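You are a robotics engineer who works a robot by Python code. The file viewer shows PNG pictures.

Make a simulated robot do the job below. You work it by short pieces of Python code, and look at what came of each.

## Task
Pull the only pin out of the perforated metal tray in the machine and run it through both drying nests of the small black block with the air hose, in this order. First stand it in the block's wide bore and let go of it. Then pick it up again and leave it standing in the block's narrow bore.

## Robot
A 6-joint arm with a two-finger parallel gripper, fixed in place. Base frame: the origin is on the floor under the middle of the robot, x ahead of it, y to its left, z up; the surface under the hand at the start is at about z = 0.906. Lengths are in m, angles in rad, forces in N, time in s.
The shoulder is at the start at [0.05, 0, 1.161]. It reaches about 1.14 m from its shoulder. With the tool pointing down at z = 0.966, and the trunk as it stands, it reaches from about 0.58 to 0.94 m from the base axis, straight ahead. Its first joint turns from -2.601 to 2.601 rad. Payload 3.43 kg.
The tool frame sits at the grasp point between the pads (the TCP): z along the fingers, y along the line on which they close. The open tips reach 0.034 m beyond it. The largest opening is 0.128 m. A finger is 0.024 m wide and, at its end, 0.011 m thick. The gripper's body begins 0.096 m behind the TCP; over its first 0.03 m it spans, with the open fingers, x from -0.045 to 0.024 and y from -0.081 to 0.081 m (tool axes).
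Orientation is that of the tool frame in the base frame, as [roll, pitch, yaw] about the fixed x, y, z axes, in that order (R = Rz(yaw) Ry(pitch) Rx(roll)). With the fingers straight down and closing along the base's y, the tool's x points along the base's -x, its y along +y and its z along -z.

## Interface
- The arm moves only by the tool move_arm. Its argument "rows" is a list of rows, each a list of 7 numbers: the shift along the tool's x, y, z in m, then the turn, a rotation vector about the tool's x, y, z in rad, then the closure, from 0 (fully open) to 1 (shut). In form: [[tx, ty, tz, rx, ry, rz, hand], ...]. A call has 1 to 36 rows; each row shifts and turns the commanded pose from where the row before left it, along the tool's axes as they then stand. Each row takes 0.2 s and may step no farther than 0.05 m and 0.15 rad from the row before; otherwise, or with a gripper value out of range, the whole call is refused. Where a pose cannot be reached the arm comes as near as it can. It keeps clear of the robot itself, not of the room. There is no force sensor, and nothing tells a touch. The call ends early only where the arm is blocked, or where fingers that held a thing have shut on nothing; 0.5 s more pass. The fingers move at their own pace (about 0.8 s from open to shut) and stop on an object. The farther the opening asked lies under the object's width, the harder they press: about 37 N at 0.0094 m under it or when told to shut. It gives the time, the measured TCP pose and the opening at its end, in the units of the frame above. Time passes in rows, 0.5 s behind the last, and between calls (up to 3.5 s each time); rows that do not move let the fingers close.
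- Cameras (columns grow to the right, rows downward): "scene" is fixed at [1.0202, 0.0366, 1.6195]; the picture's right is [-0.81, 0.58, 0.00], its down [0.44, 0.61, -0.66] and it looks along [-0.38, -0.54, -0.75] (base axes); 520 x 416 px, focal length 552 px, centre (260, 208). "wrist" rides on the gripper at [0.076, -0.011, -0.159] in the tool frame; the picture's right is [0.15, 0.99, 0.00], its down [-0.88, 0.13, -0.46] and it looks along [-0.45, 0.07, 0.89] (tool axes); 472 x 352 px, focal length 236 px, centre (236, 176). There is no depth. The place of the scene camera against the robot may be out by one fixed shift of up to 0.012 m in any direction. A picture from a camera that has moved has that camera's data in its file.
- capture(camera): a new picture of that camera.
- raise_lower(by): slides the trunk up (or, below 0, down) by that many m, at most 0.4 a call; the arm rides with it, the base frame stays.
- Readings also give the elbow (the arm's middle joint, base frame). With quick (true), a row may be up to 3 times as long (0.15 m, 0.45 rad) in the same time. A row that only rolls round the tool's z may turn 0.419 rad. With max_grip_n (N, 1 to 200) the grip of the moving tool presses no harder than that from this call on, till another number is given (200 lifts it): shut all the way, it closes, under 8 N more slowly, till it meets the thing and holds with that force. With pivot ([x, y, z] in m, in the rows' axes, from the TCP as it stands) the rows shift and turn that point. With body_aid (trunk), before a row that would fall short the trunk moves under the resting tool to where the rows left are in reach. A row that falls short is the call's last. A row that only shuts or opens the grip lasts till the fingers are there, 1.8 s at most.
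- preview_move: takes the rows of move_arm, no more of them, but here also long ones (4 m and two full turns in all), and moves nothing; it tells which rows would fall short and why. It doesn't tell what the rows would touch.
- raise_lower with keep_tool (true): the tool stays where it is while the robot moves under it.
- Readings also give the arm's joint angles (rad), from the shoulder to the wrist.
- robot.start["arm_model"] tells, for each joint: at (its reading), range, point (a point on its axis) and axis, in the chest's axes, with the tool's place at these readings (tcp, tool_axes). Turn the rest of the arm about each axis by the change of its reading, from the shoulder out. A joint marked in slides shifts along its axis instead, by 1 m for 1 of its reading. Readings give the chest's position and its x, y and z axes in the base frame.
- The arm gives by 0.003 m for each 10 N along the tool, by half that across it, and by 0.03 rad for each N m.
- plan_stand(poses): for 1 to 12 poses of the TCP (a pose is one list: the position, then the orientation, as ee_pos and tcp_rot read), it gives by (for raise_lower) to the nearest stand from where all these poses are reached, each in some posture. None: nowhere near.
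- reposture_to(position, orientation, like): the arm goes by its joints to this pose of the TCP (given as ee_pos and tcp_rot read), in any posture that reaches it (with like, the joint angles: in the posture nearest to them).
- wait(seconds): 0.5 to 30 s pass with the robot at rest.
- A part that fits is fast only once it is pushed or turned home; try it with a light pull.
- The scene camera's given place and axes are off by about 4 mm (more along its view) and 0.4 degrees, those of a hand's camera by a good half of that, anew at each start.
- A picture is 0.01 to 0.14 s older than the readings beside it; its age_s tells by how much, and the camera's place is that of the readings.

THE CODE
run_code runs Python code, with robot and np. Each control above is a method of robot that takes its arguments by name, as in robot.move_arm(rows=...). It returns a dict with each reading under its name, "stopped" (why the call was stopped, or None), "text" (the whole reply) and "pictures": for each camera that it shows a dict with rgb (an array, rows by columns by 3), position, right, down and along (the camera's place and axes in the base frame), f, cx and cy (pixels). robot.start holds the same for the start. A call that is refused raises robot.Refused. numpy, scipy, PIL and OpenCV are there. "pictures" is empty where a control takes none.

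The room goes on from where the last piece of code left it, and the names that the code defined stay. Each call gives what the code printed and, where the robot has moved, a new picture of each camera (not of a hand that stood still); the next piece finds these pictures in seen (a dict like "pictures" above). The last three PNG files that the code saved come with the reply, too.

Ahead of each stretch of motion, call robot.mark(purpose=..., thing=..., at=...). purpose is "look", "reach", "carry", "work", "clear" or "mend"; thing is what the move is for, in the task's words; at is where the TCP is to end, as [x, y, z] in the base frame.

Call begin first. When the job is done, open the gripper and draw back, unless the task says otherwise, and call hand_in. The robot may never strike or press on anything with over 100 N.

Request:
begin()

```text
The code runs in /workdir/runs/start0.
clock: 0.0
ee_pos: [0.6957, -0.4379, 1.1732]
tcp_rot: [-3.142, 0.0, 3.141]
gripper_width: 0.1278
joint angles: [0.595, 1.892, 0.0, 0.302, 0.0, -1.892, -0.595]
elbow: [0.6139, -0.3823, 1.3904]
trunk travel left (down, up): [-0.636, 0.074]
chest position: [0.0001, 0.0006, 1.1606]
chest axes: [[1.0, 0.0002, 0.0001], [-0.0002, 1.0, 0.0], [-0.0001, 0.0, 1.0]]
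at 0 s; pictures: scene, wrist
```

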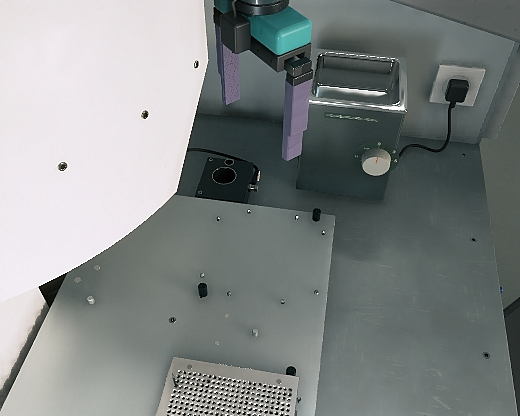

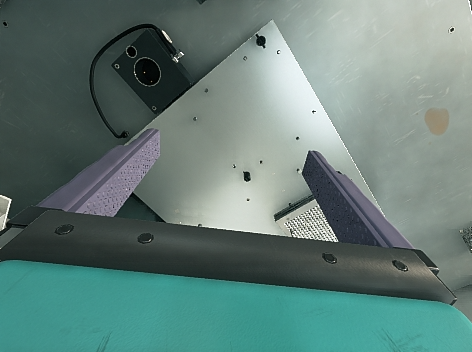

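```python
import numpy as np, cv2
from PIL import Image
s=robot.start
for k,v in s.items():
    if k!='pictures': print(k,':',v)
for n,p in s['pictures'].items():
    print(n,{k:v for k,v in p.items() if k!='rgb'})
def crop(p,x0,y0,x1,y1,sc,name):
    im=Image.fromarray(np.asarray(p['rgb']).astype(np.uint8)).crop((x0,y0,x1,y1)).resize(((x1-x0)*sc,(y1-y0)*sc),Image.BICUBIC); im.save(name)
P0=s['pictures']
crop(P0['scene'],140,330,320,416,6,'a.png')
crop(P0['scene'],180,135,280,215,10,'b.png')
crop(P0['wrist'],0,0,472,352,3,'c.png')
```

```text
stopped : None
text : clock: 0.0
ee_pos: [0.6957, -0.4379, 1.1732]
tcp_rot: [-3.142, 0.0, 3.141]
gripper_width: 0.1278
joint angles: [0.595, 1.892, 0.0, 0.302, 0.0, -1.892, -0.595]
elbow: [0.6139, -0.3823, 1.3904]
trunk travel left (down, up): [-0.636, 0.074]
chest position: [0.0001, 0.0006, 1.1606]
chest axes: [[1.0, 0.0002, 0.0001], [-0.0002, 1.0, 0.0], [-0.0001, 0.0, 1.0]]
clock : 0.0
ee_pos : [0.6957, -0.4379, 1.1732]
tcp_rot : [-3.142, 0.0, 3.141]
gripper_width : 0.1278
joint angles : [0.595, 1.892, 0.0, 0.302, 0.0, -1.892, -0.595]
elbow : [0.6139, -0.3823, 1.3904]
trunk travel left (down, up) : [-0.636, 0.074]
chest position : [0.0001, 0.0006, 1.1606]
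chest axes : [[1.0, 0.0002, 0.0001], [-0.0002, 1.0, 0.0], [-0.0001, 0.0, 1.0]]
arm_model : {'at': [0.59568, 1.89124, 0.0, 0.30177, 0.0, -1.89124, -0.59586], 'range': [[-2.56563, 2.56563], [0.66323, 2.40855], [0.0, 0.0], [0.0, 0.38397], [-2.86234, 2.86234], [-2.00713, 2.00713], [-3.00197, 3.00197]], 'point': [[0.0501, 0.0, -0.1298], [0.0501, 0.0, 0.0002], [0.3644, -0.213, 0.1261], [0.6172, -0.3843, 0.2275], [0.6172, -0.3843, 0.2275], [0.6957, -0.4376, 0.259], [0.6957, -0.4376, 0.194]], 'axis': [[-0.0001, 0.0, -1.0], [-0.561, -0.8278, 0.0001], [0.0, 0.0, 0.0], [0.7857, -0.5325, 0.3149], [0.7857, -0.5325, 0.3149], [-0.5611, -0.8278, 0.0001], [-0.0001, 0.0, -1.0]], 'slides': [False, False, False, True, False, False, False], 'tcp': [0.6957, -0.4376, 0.013], 'tool_axes': [[-1.0, -0.0001, 0.0001], [-0.0001, 1.0, 0.0], [-0.0001, 0.0, -1.0]]}
scene {'position': array([1.0202, 0.0366, 1.6195]), 'right': array([-0.8126,  0.5828,  0.    ]), 'down': array([ 0.4386,  0.6115, -0.6585]), 'along': array([-0.3838, -0.5351, -0.7526]), 'f': 551.9, 'cx': 260.0, 'cy': 208.0, 'age_s': 0.117}
wrist {'position': array([ 0.6196, -0.449 ,  1.333 ]), 'right': array([-1.464e-01,  9.892e-01,  5.000e-04]), 'down': array([0.8807, 0.1302, 0.4555]), 'along': array([ 0.4505,  0.0672, -0.8902]), 'f': 235.7, 'cx': 236.0, 'cy': 176.0, 'age_s': 0.102}
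at 0 s; pictures: a.png, b.png, c.png
```

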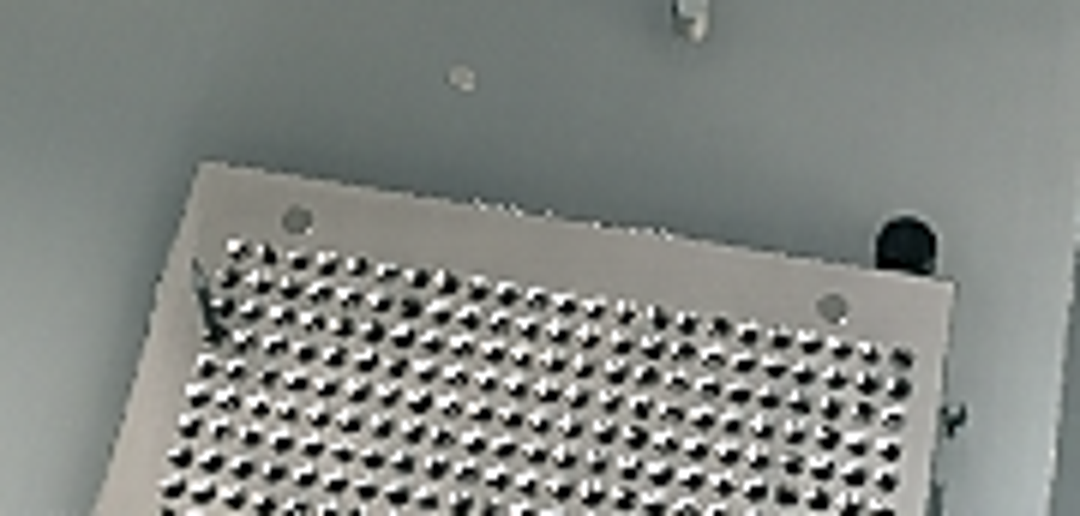

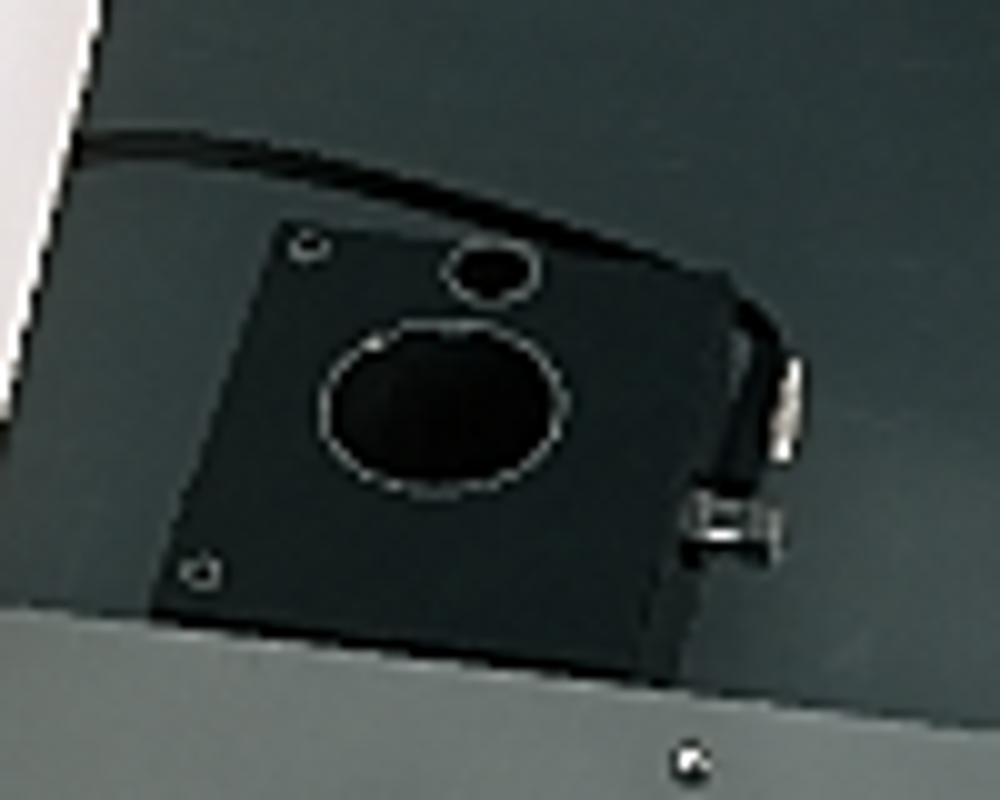

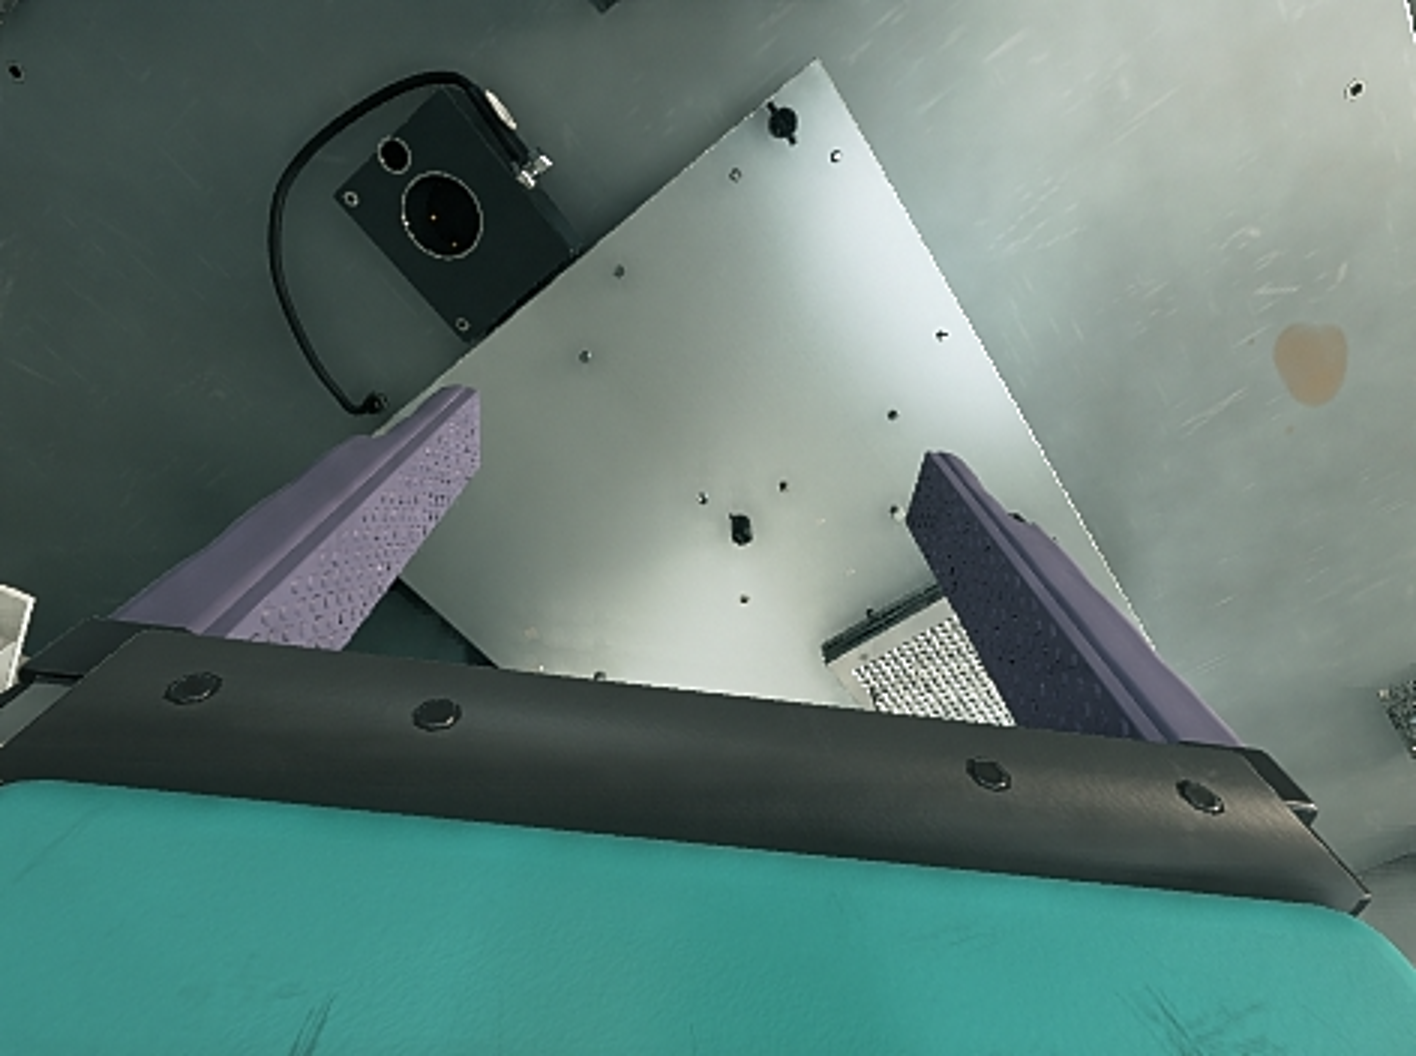

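```python
from scipy.spatial.transform import Rotation as Rot
def ray(p,u,v):
    d=np.array(p['along'])+np.array(p['right'])*(u-p['cx'])/p['f']+np.array(p['down'])*(v-p['cy'])/p['f']
    return np.array(p['position']),d/np.linalg.norm(d)
def tri(obs):
    A=np.zeros((3,3));b=np.zeros(3);rs=[ray(*o) for o in obs]
    for o,d in rs:
        M=np.eye(3)-np.outer(d,d);A+=M;b+=M@o
    x=np.linalg.solve(A,b)
    return x,[round(float(np.linalg.norm(np.cross(x-o,d))),4) for o,d in rs]
def onz(p,u,v,z):
    o,d=ray(p,u,v);return o+d*(z-o[2])/d[2]
def proj(p,x):
    d=np.array(x)-p['position'];z=d@p['along']
    return np.array([p['cx']+p['f']*(d@p['right'])/z,p['cy']+p['f']*(d@p['down'])/z])
def cap(cam,n=6):
    ps=[]
    for i in range(n):
        r=robot.capture(camera=cam); ps.append(r['pictures'][cam])
    p=dict(ps[-1]); p['rgb']=np.mean([q['rgb'].astype(float) for q in ps],0); return p
np.set_printoptions(precision=4,suppress=True)
S0=cap('scene');W0=cap('wrist')
for n,a,b in [('wide',(224.3,175.6),(147.3,71.7)),('narrow',(229.2,162.1),(131.3,51.7)),('scr1',(210.9,159.6),(117,66.3)),('scr2',(200.1,192.1),(154.2,108.2)),('traycorner',(173.7,357),(275.5,221.3)),('platecorner',(335,215.5),(272.5,19.7)),('pinbase',(175.8,386.7),(290.7,233))]:
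    print(n,*tri([(S0,*a),(W0,*b)]))
crop(S0,160,355,200,400,22,'a.png')
crop(W0,265,190,345,245,12,'b.png')
crop(S0,0,0,520,416,2,'c.png')
```

```text
wide [ 0.6613 -0.5885  0.8948] [0.0074, 0.0074]
narrow [ 0.6345 -0.6132  0.8951] [0.0078, 0.0078]
scr1 [ 0.66   -0.6362  0.8987] [0.0077, 0.0077]
scr2 [ 0.7203 -0.5764  0.8983] [0.0072, 0.0072]
traycorner [ 0.9198 -0.3135  0.9221] [0.0054, 0.0054]
platecorner [ 0.5568 -0.3957  0.8887] [0.0057, 0.0057]
pinbase [ 0.9404 -0.2742  0.9281] [0.0071, 0.0071]
at 0 s; pictures: a.png, b.png, c.png
```

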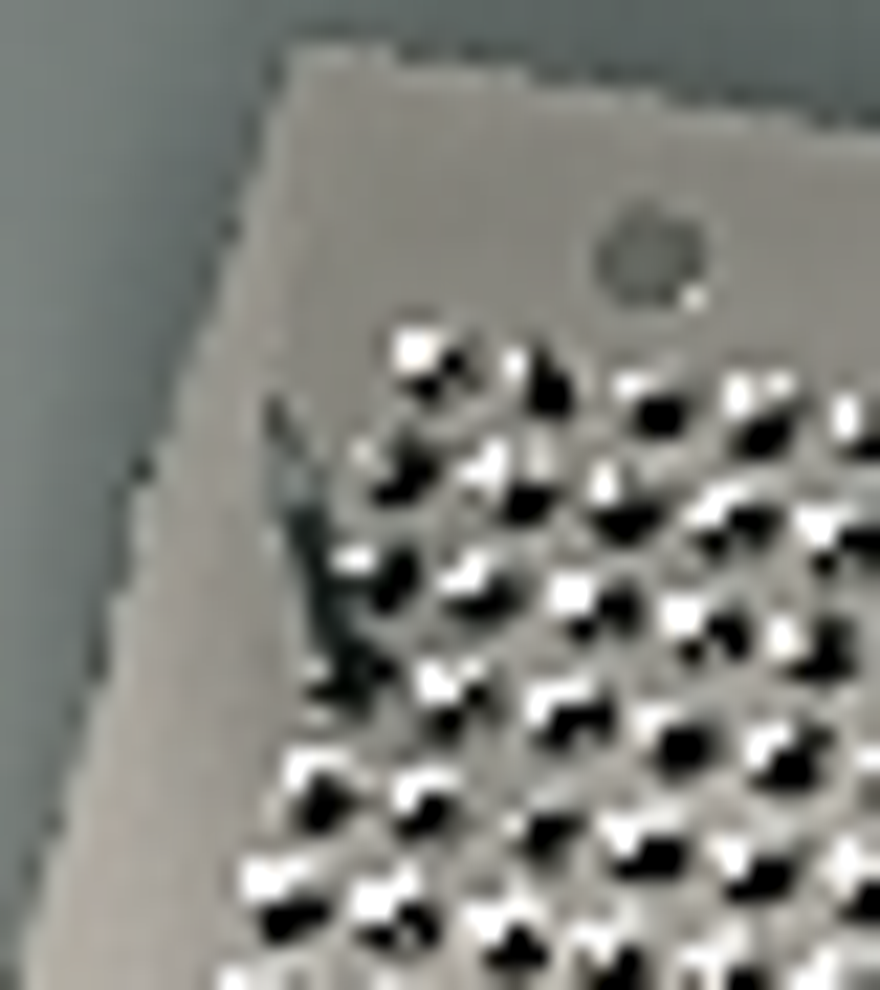

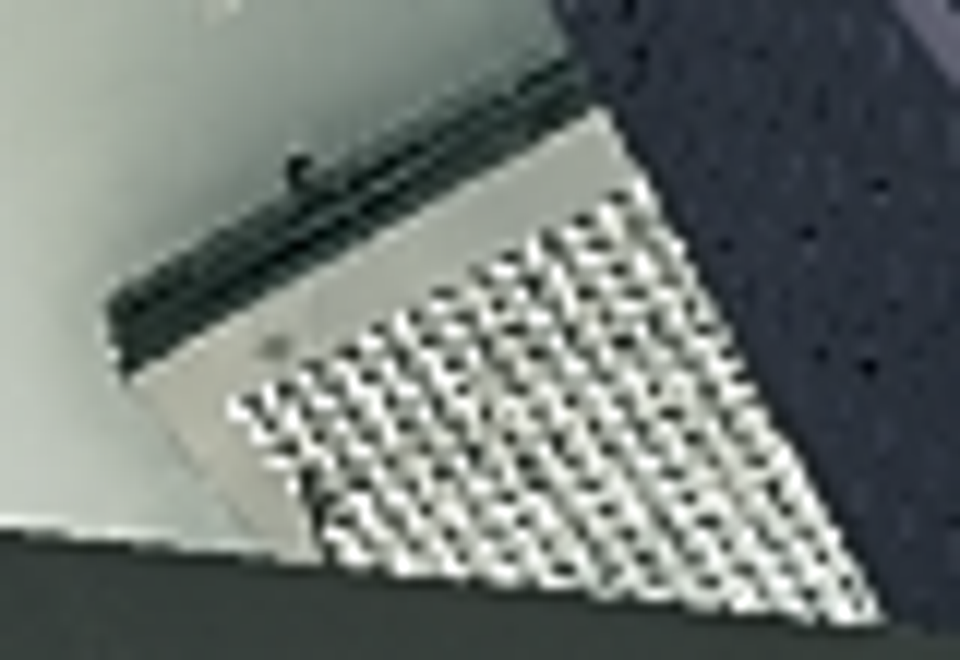

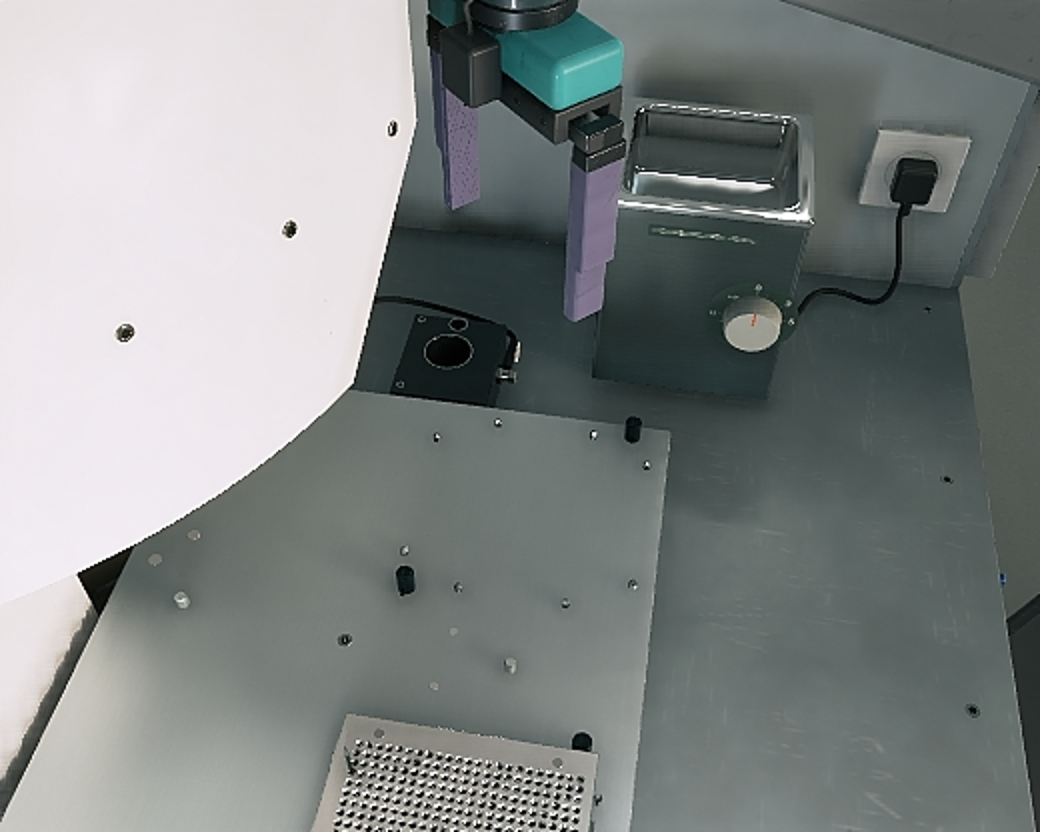

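```python
def crop(p,x0,y0,x1,y1,sc,name,g=1.0,pts=(),interp=cv2.INTER_CUBIC,grid=0):
    a=np.asarray(p['rgb']).astype(np.float32)[y0:y1,x0:x1]
    a=cv2.resize(a,None,fx=sc,fy=sc,interpolation=interp)
    a=(255*np.clip(a/255,0,1)**g).astype(np.uint8).copy()
    for q in pts:
        cv2.drawMarker(a,(int(round((q[0]-x0)*sc)),int(round((q[1]-y0)*sc))),(255,0,0),cv2.MARKER_CROSS,9,1)
    Image.fromarray(a).save(name)
S0=cap('scene',16);W0=cap('wrist',16)
crop(W0,105,20,200,120,10,'a.png',0.5)
crop(S0,185,145,270,210,12,'b.png',0.5)
tcp=np.array(s['ee_pos'])
pts=[proj(S0,tcp+[dx,sy*dy,-0.034]) for dx in(-.012,.012) for sy in(-1,1) for dy in(.064,.075)]
crop(S0,200,0,330,170,6,'c.png',0.8,pts)
```

```text
at 0 s; pictures: a.png, b.png, c.png
```

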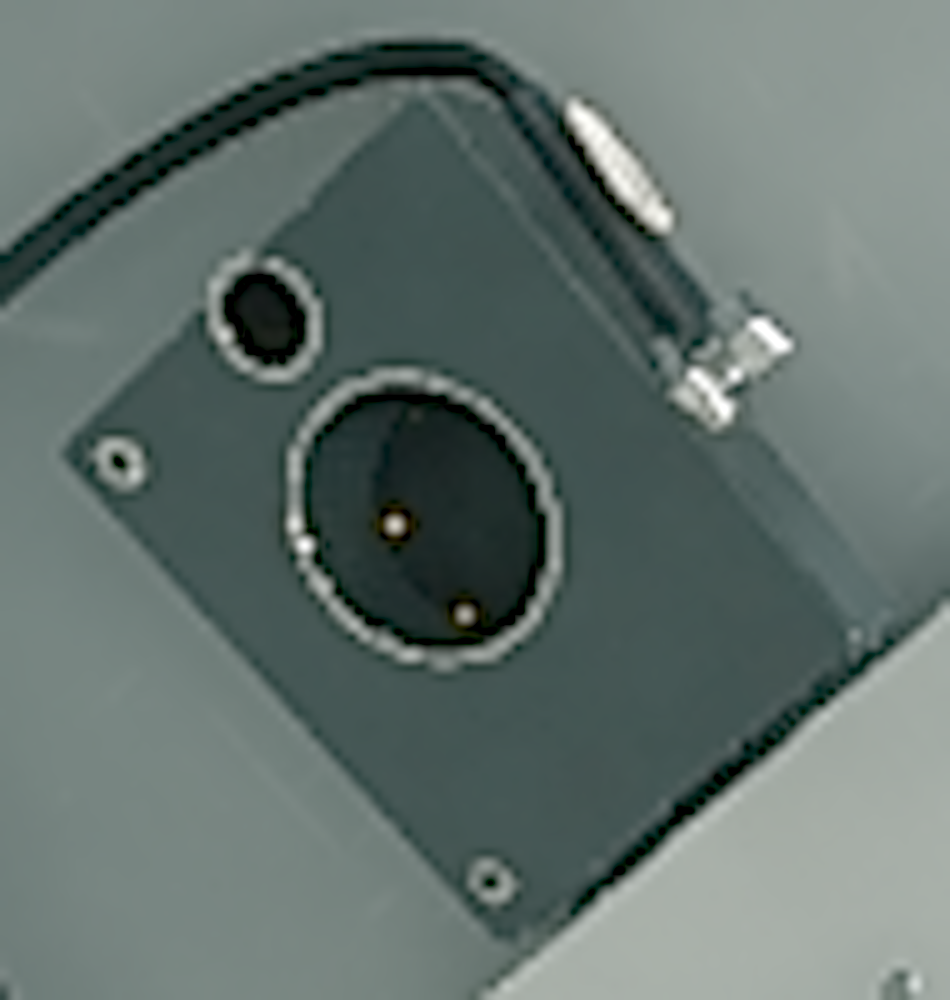

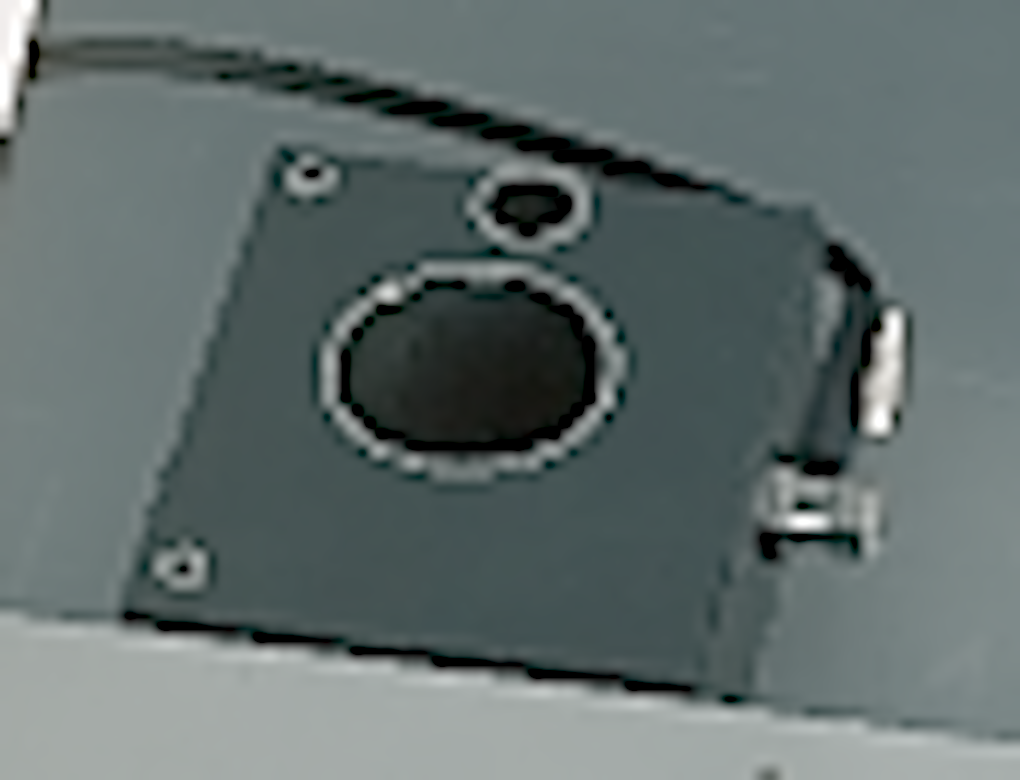

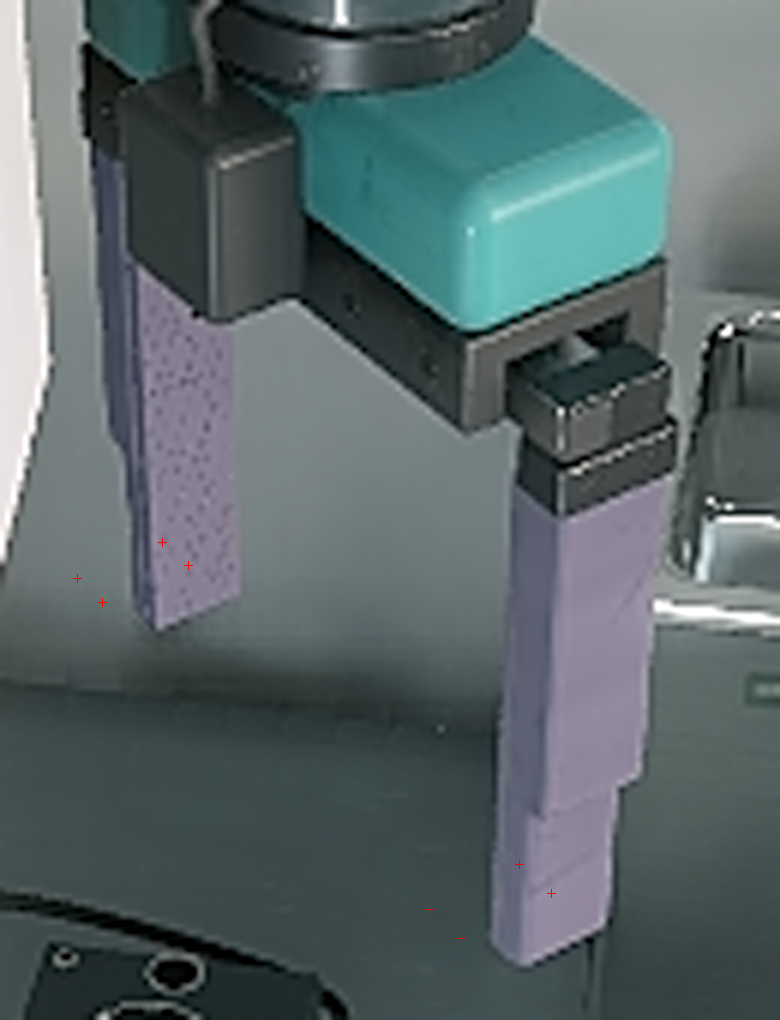

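```python
pts=[proj(W0,tcp+[dx,sy*dy,-0.034]) for dx in(-.012,.012) for sy in(-1,1) for dy in(.064,.075)]
print(np.array(pts))
crop(W0,125,110,185,170,14,'a.png',0.8,pts)
crop(W0,285,135,345,195,14,'b.png',0.8,pts)
crop(W0,180,10,330,215,6,'c.png',1)
```

```text
[[162.3629 129.8821]
 [149.0748 127.9965]
 [309.9918 150.831 ]
 [322.1066 152.5501]
 [162.2096 156.1483]
 [149.612  154.4542]
 [302.4976 175.0147]
 [314.037  176.5665]]
at 0 s; pictures: a.png, b.png, c.png
```

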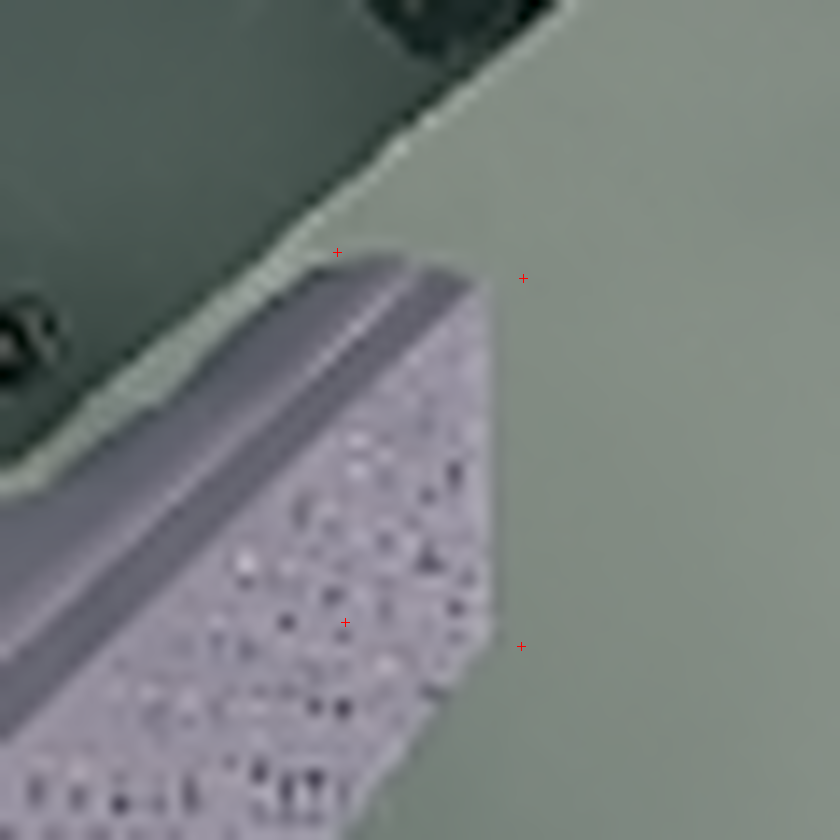

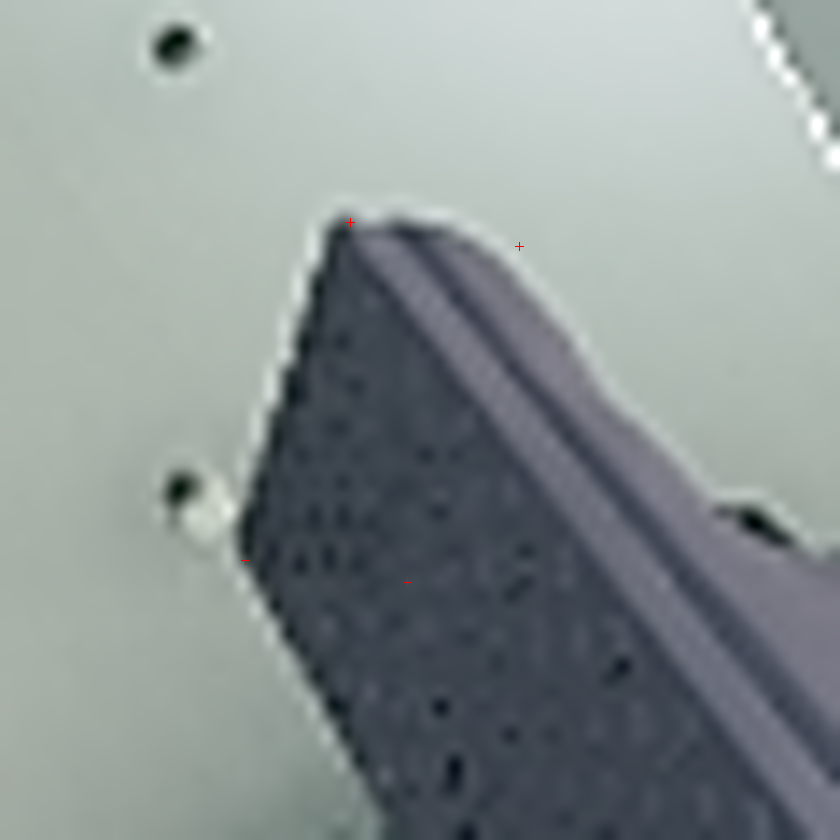

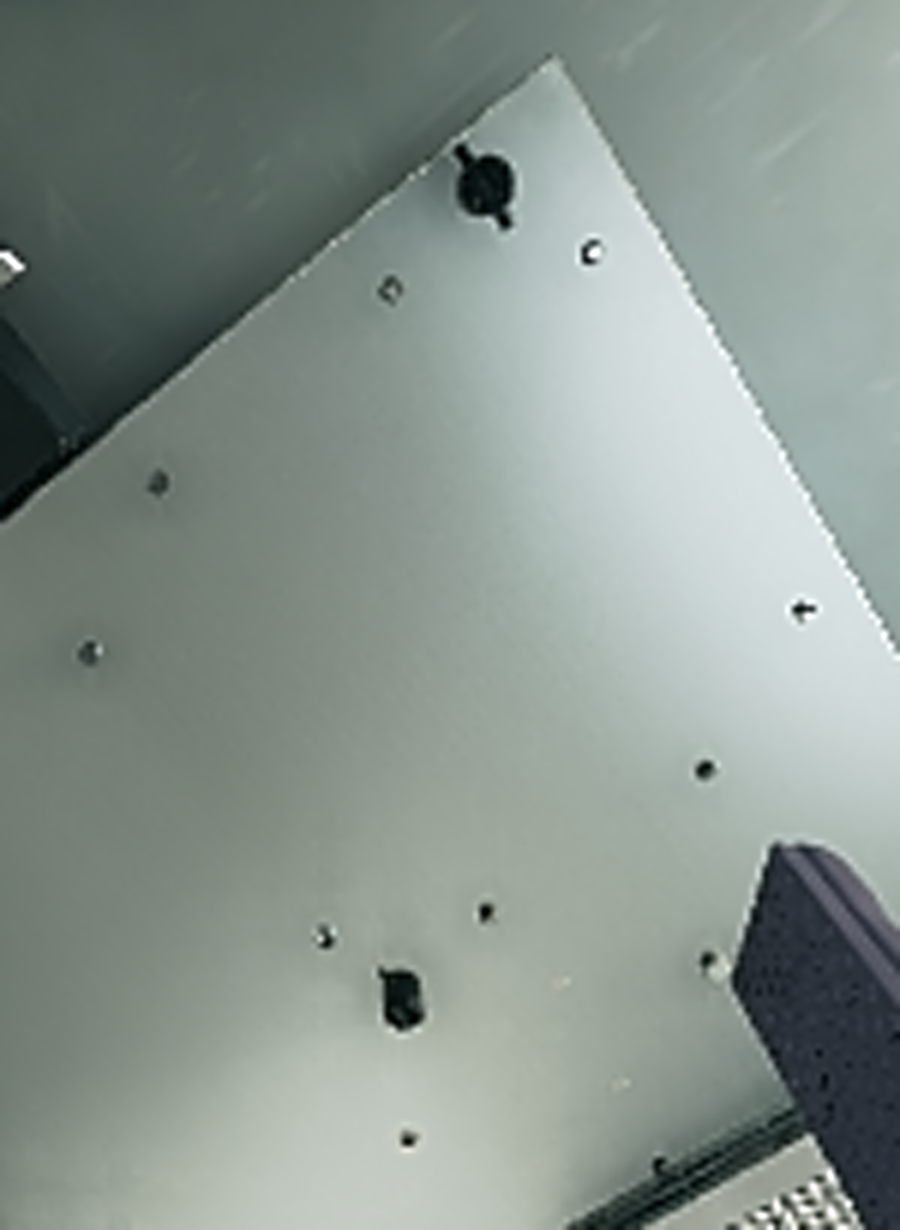

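```python
crop(S0,160,195,345,385,6,'a.png',1)
a=S0['rgb'].mean(2)
b=np.clip((a-205)/(250-205),0,1)*255
Image.fromarray(b.astype(np.uint8)).resize((1040,832),Image.BICUBIC).save('b.png')
crop(S0,0,240,130,416,6,'c.png',0.7)
```

```text
at 0 s; pictures: a.png, b.png, c.png
```

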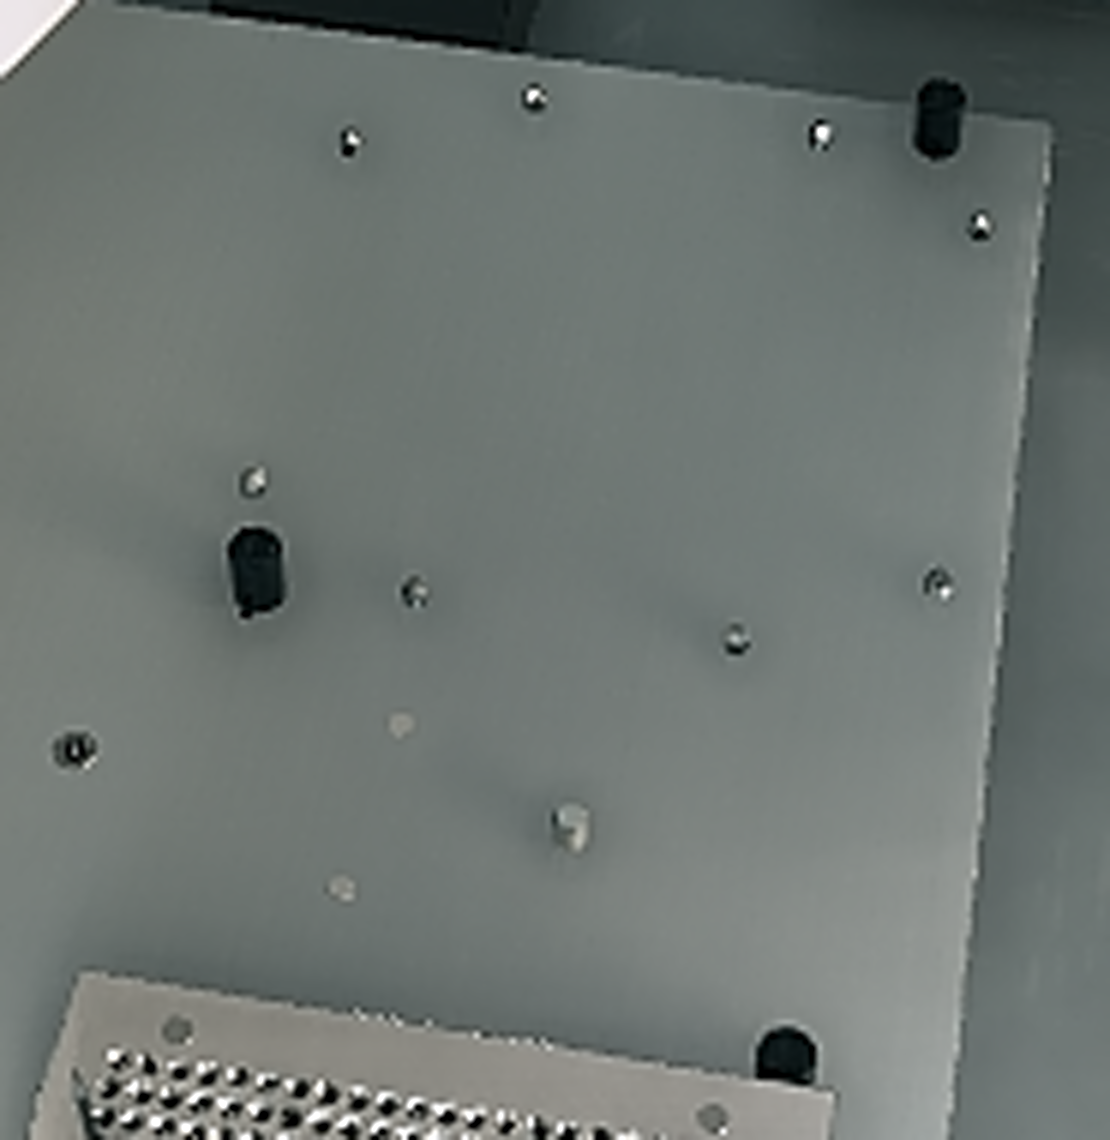

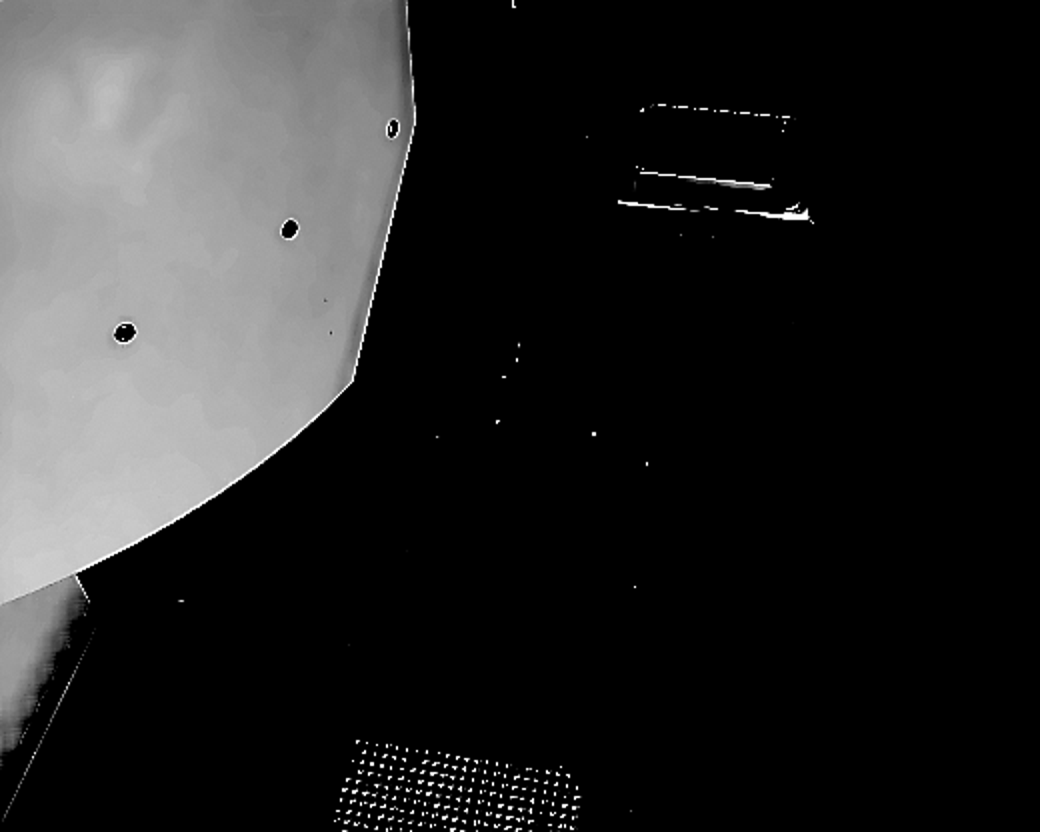

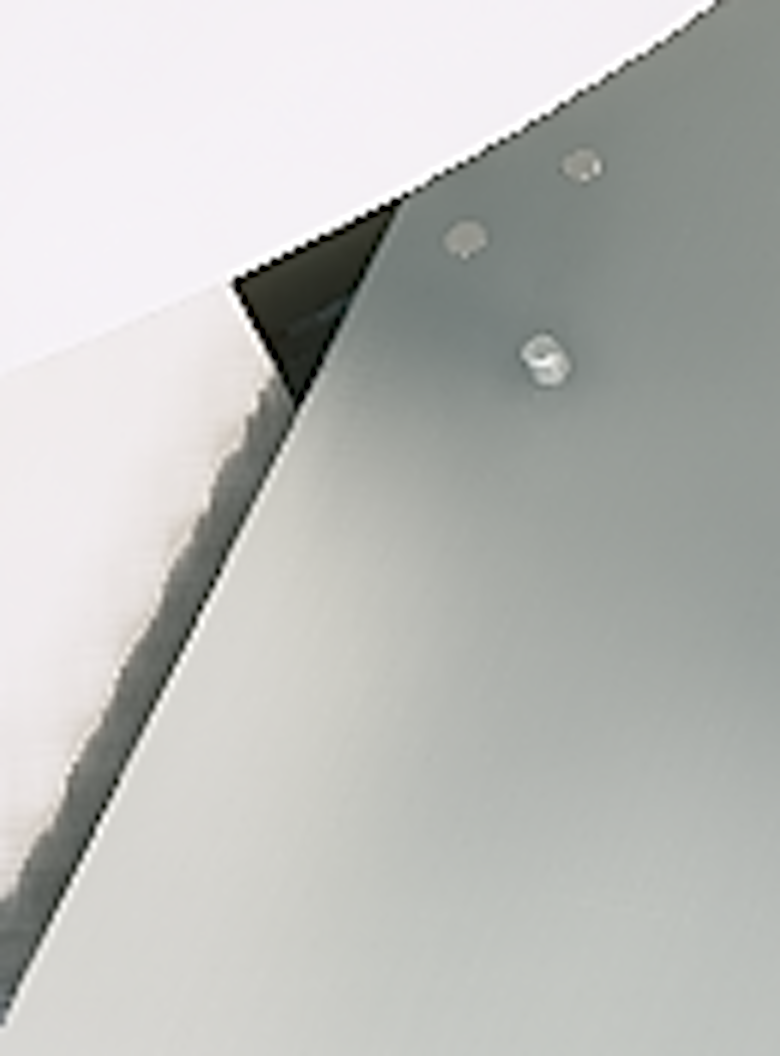

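```python
from scipy.optimize import least_squares
def Rm(rpy): return Rot.from_euler('xyz',rpy).as_matrix()
R0=Rm(s['tcp_rot'])
W0['tcp']=tcp;W0['R']=R0;W0['cam']='wrist';S0['cam']='scene';S0['tcp']=tcp;S0['R']=R0
def sc_(x,y):return(160+x/6,195+y/6)
def wc_(x,y):return(180+x/6,10+y/6)
OBS={ 'wide':[(S0,185+471/12,145+368/12),(W0,105+42.5,20+51.7)],
'narrow':[(S0,185+531/12,145+207/12),(W0,105+26.5,20+31.8)],
'scr1':[(S0,185+310/12,145+176/12),(W0,105+11.9,20+46.2)],
'scr2':[(S0,185+182/12,145+567/12),(W0,105+49.1,20+88.1)],
'p1':[(S0,*sc_(350,142)),(W0,*wc_(90,653))],
'p2':[(S0,*sc_(534,98)),(W0,*wc_(158,483))],
'p3':[(S0,*sc_(821,134)),(W0,*wc_(391,290))],
'p4':[(S0,*sc_(980,226)),(W0,*wc_(592,252))],
'p5':[(S0,*sc_(938,584)),(W0,*wc_(803,609))],
'p6':[(S0,*sc_(736,639)),(W0,*wc_(705,769))],
'p7':[(S0,*sc_(415,592)),(W0,*wc_(486,912))],
'p8':[(S0,*sc_(254,481)),(W0,*wc_(325,937))],
'h1':[(S0,*sc_(75,750)),(W0,*wc_(408,1139))],
'd1':[(S0,*sc_(401,724)),(W0,*wc_(561,983))],
'd2':[(S0,*sc_(342,888)),(W0,*wc_(621,1083))],
'pc':[(S0,*sc_(1053,123)),(W0,*wc_(554,57))],
'tc':[(S0,*sc_(81,971)),(W0,265+128/12,190+382/12)],
'td':[(S0,*sc_(177,1029)),(W0,265+276/12,190+346/12)],
}
KN=[(W0,tcp+[-.011,-.0639,-.034],125+487/14,110+280/14),(W0,tcp+[.011,-.0639,-.034],125+492/14,110+640/14),
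(W0,tcp+[-.011,.0639,-.034],285+335/14,135+218/14),(W0,tcp+[.011,.0639,-.034],285+236/14,135+545/14),
(S0,tcp+[.011,-.0639,-.034],226.3,105),(S0,tcp+[-.011,-.0639,-.034],240.2,99.3),(S0,tcp+[.011,.0639,-.034],282.2,156.7)]
ZP={'h1':.906,'d1':.906,'d2':.906,'pc':.906}
CAL=np.zeros(12)
def fix(p,c=None):
    c=CAL if c is None else c
    q=dict(p)
    if p['cam']=='scene':
        dR=Rot.from_rotvec(c[3:6]).as_matrix(); q['position']=p['position']+c[:3]
    else:
        dR=Rot.from_rotvec(p['R']@c[9:12]).as_matrix(); q['position']=p['position']+p['R']@c[6:9]
    for k in('right','down','along'): q[k]=dR@p[k]
    return q
def bundle(verbose=True):
    global CAL,PT
    names=list(OBS)
    x0=np.concatenate([CAL]+[tri([(fix(o[0]),o[1],o[2]) for o in OBS[n]])[0] for n in names])
    def res(x):
        c=x[:12];r=list(c/np.array([.008]*3+[.006]*3+[.002]*3+[.004]*3));cache={}
        def F(p):
            if id(p) not in cache: cache[id(p)]=fix(p,c)
            return cache[id(p)]
        for i,n in enumerate(names):
            X=x[12+3*i:15+3*i]
            for p,u,v in OBS[n]: r+=list((proj(F(p),X)-[u,v])/.35)
            if n in ZP: r.append((X[2]-ZP[n])/.003)
        for p,X,u,v in KN: r+=list((proj(F(p),X)-[u,v])/.7)
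        return np.array(r)
    o=least_squares(res,x0,x_scale=.001,loss='soft_l1');CAL=o.x[:12]
    PT={n:o.x[12+3*i:15+3*i] for i,n in enumerate(names)}
    print('cal',CAL,'cost',o.cost)
    if verbose:
        for n in names: print(n,PT[n],[np.round(proj(fix(p),PT[n])-[u,v],1).tolist() for p,u,v in OBS[n]])
        print([np.round(proj(fix(p),X)-[u,v],1).tolist() for p,X,u,v in KN])
bundle()
Sf=fix(S0)
zt=(PT['tc'][2]+PT['td'][2])/2
pb=onz(Sf,160+350/22,355+685/22,zt);print('pin base',pb)
for h in(.02,.03,.04,.05): print(h,proj(Sf,pb+[0,0,h]),proj(fix(W0),pb+[0,0,h]))
print('top px',160+272/22,355+395/22)
# white housing rim
rim=[(176.5,190.5),(150,215.5),(120,240),(66.5,273.3),(38,287.5),(0,302.5)]
for z in(1.0,1.1,1.2,1.3,1.4):
    Q=np.array([onz(Sf,*q,z)[:2] for q in rim])
    A=np.c_[2*Q,np.ones(len(Q))];sol=np.linalg.lstsq(A,(Q**2).sum(1),rcond=None)[0]
    print(z,sol[:2],np.sqrt(sol[2]+sol[:2]@sol[:2]),Q[0],Q[-1])
    Q=np.array([onz(Sf,*q,z)[:2] for q in [(62.5,166.3),(145,114.5),(196.3,64)]])
    A=np.c_[2*Q,np.ones(len(Q))];sol=np.linalg.lstsq(A,(Q**2).sum(1),rcond=None)[0]
    print('   screws',sol[:2],np.sqrt(sol[2]+sol[:2]@sol[:2]))
```

```text
cal [ 0.0015 -0.0134 -0.0005  0.0011  0.0031  0.0088 -0.0007  0.0019  0.0014
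  0.001  -0.0012  0.0034] cost 7.342065915814667
wide [ 0.6661 -0.5904  0.902 ] [[0.2, 0.1], [-0.2, 0.1]]
narrow [ 0.6397 -0.6148  0.9021] [[-0.0, -0.0], [0.0, -0.0]]
scr1 [ 0.6646 -0.6396  0.9029] [[0.0, 0.0], [-0.0, 0.0]]
scr2 [ 0.7241 -0.5795  0.9034] [[-0.1, -0.0], [0.1, -0.0]]
p1 [ 0.732  -0.506   0.9075] [[0.1, 0.0], [-0.1, 0.1]]
p2 [ 0.6807 -0.4897  0.9079] [[0.0, 0.0], [-0.0, 0.0]]
p3 [ 0.6226 -0.432   0.9086] [[-0.1, -0.0], [0.1, -0.1]]
p4 [ 0.6063 -0.3809  0.9079] [[0.1, -0.0], [-0.1, 0.1]]
p5 [ 0.6886 -0.298   0.9073] [[-0.0, 0.0], [0.0, -0.0]]
p6 [ 0.7402 -0.314   0.9081] [[-0.1, -0.0], [0.1, -0.0]]
p7 [ 0.7979 -0.3719  0.9072] [[-0.1, -0.0], [0.1, -0.1]]
p8 [ 0.8139 -0.423   0.9085] [[-0.0, -0.0], [0.0, -0.0]]
h1 [ 0.8895 -0.3824  0.9057] [[-0.0, -0.0], [0.1, -0.0]]
d1 [ 0.8207 -0.3423  0.9064] [[0.2, 0.0], [-0.2, 0.1]]
d2 [ 0.856  -0.3134  0.9065] [[0.2, 0.0], [-0.2, 0.1]]
pc [ 0.5648 -0.3996  0.9056] [[-0.2, 0.0], [0.1, -0.1]]
tc [ 0.9203 -0.3187  0.9301] [[-0.0, -0.0], [0.0, -0.0]]
td [ 0.9095 -0.2946  0.9295] [[0.1, 0.0], [-0.1, 0.1]]
[[0.5, 0.4], [0.2, -1.0], [-0.2, 0.5], [0.1, -0.5], [0.3, -0.4], [-0.4, -0.4], [-0.5, 0.2]]
pin base [ 0.9377 -0.2813  0.9298]
0.02 [174.1631 379.5616] [292.7818 236.3549]
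0.03 [173.255  376.1665] [293.8205 239.6807]
0.04 [172.3268 372.6968] [294.8979 243.1309]
0.05 [171.3781 369.1499] [296.0164 246.7125]
top px 172.36363636363637 372.95454545454544
1.0 [ 1.0048 -0.9574] 0.4840719998061074 [ 0.7921 -0.5219] [ 1.0771 -0.4793]
   screws [ 0.9927 -1.3628] 0.6950428472972083
1.1 [ 1.0075 -0.799 ] 0.4058701943681062 [ 0.8291 -0.4338] [ 1.0682 -0.3981]
   screws [ 0.9974 -1.1389] 0.5827587128354692
1.2 [ 1.0102 -0.6405] 0.32766838893018424 [ 0.8662 -0.3457] [ 1.0592 -0.3169]
   screws [ 1.002 -0.915] 0.47047457837376677
1.3 [ 1.013  -0.4821] 0.2494665834921665 [ 0.9033 -0.2577] [ 1.0502 -0.2357]
   screws [ 1.0067 -0.6911] 0.3581904439120116
1.4 [ 1.0157 -0.3237] 0.17126477805419857 [ 0.9404 -0.1696] [ 1.0413 -0.1546]
   screws [ 1.0114 -0.4672] 0.2459063094503319
at 0 s; pictures: none, as the robot has not moved
```

```python
Wf=fix(W0)
print('deck hole',tri([(Sf,473.5,239.7),(Wf,452,30)]))
print('bath foot',tri([(Sf,297,189),(Wf,201,4)]))
zd=tri([(Sf,473.5,239.7),(Wf,452,30)])[0][2]
for q in[(297,189),(384,199.5),(200,114),(479,144)]: print(q,onz(Sf,*q,zd))
b=onz(Sf,384,199.5,zd+.005)
for h in(1.0,1.02,1.04,1.06): print(h,proj(Sf,[b[0],b[1],h]))
for q in[(309,104),(407,112),(408,55),(315,48)]: print(q,onz(Sf,*q,1.04))
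def Rtool(az,lean):
    # fingers point down and lean outward toward azimuth az; closing line horizontal
    return Rot.from_euler('z',az).as_matrix()@Rot.from_euler('y',-lean).as_matrix()@np.diag([-1.,1,-1])
def handpts(w=.03):
    P=[]
    for z in(-.096,-.16):
        for x in(-.024,.024):
            for y in(-.065,.065):P.append([x,y,z])
        for y in(-.02,.02):P.append([-.045,y,z])
    for a in np.linspace(0,2*np.pi,12):
        for z in(-.2,-.246,-.29):P.append([.05*np.cos(a),.06*np.sin(a),z])
    return np.array(P)
R=Rtool(np.radians(-17.6),np.radians(15))
T=pb+[0,0,.03]-R[:,2]*.025
pts=[proj(Sf,T+R@q) for q in handpts()]+[proj(Sf,T+[0,0,.05]+R@q) for q in handpts()]
crop(S0,0,0,520,416,2,'a.png',.8,pts)
R=Rtool(np.radians(-17.6),np.radians(22))
T=pb+[0,0,.03]-R[:,2]*.025
pts=[proj(Sf,T+R@q) for q in handpts()]+[proj(Sf,T+[0,0,.05]+R@q) for q in handpts()]
crop(S0,0,0,520,416,2,'b.png',.8,pts)
```

```text
deck hole (array([ 0.5415, -0.1941,  1.0242]), [0.0235, 0.0235])
bath foot (array([ 0.5558, -0.5139,  0.866 ]), [0.0001, 0.0001])
(297, 189) [ 0.6537 -0.4012  1.0242]
(384, 199.5) [ 0.5628 -0.312   1.0242]
(200, 114) [ 0.6816 -0.632   1.0242]
(479, 144) [ 0.3549 -0.3125  1.0242]
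1.0 [380.611 212.732]
1.02 [382.9146 203.7572]
1.04 [385.3061 194.4397]
1.06 [387.7907 184.7594]
(309, 104) [ 0.5278 -0.5328  1.04  ]
(407, 112) [ 0.4084 -0.4238  1.04  ]
(408, 55) [ 0.2881 -0.5411  1.04  ]
(315, 48) [ 0.4145 -0.6572  1.04  ]
at 0 s; pictures: a.png, b.png
```

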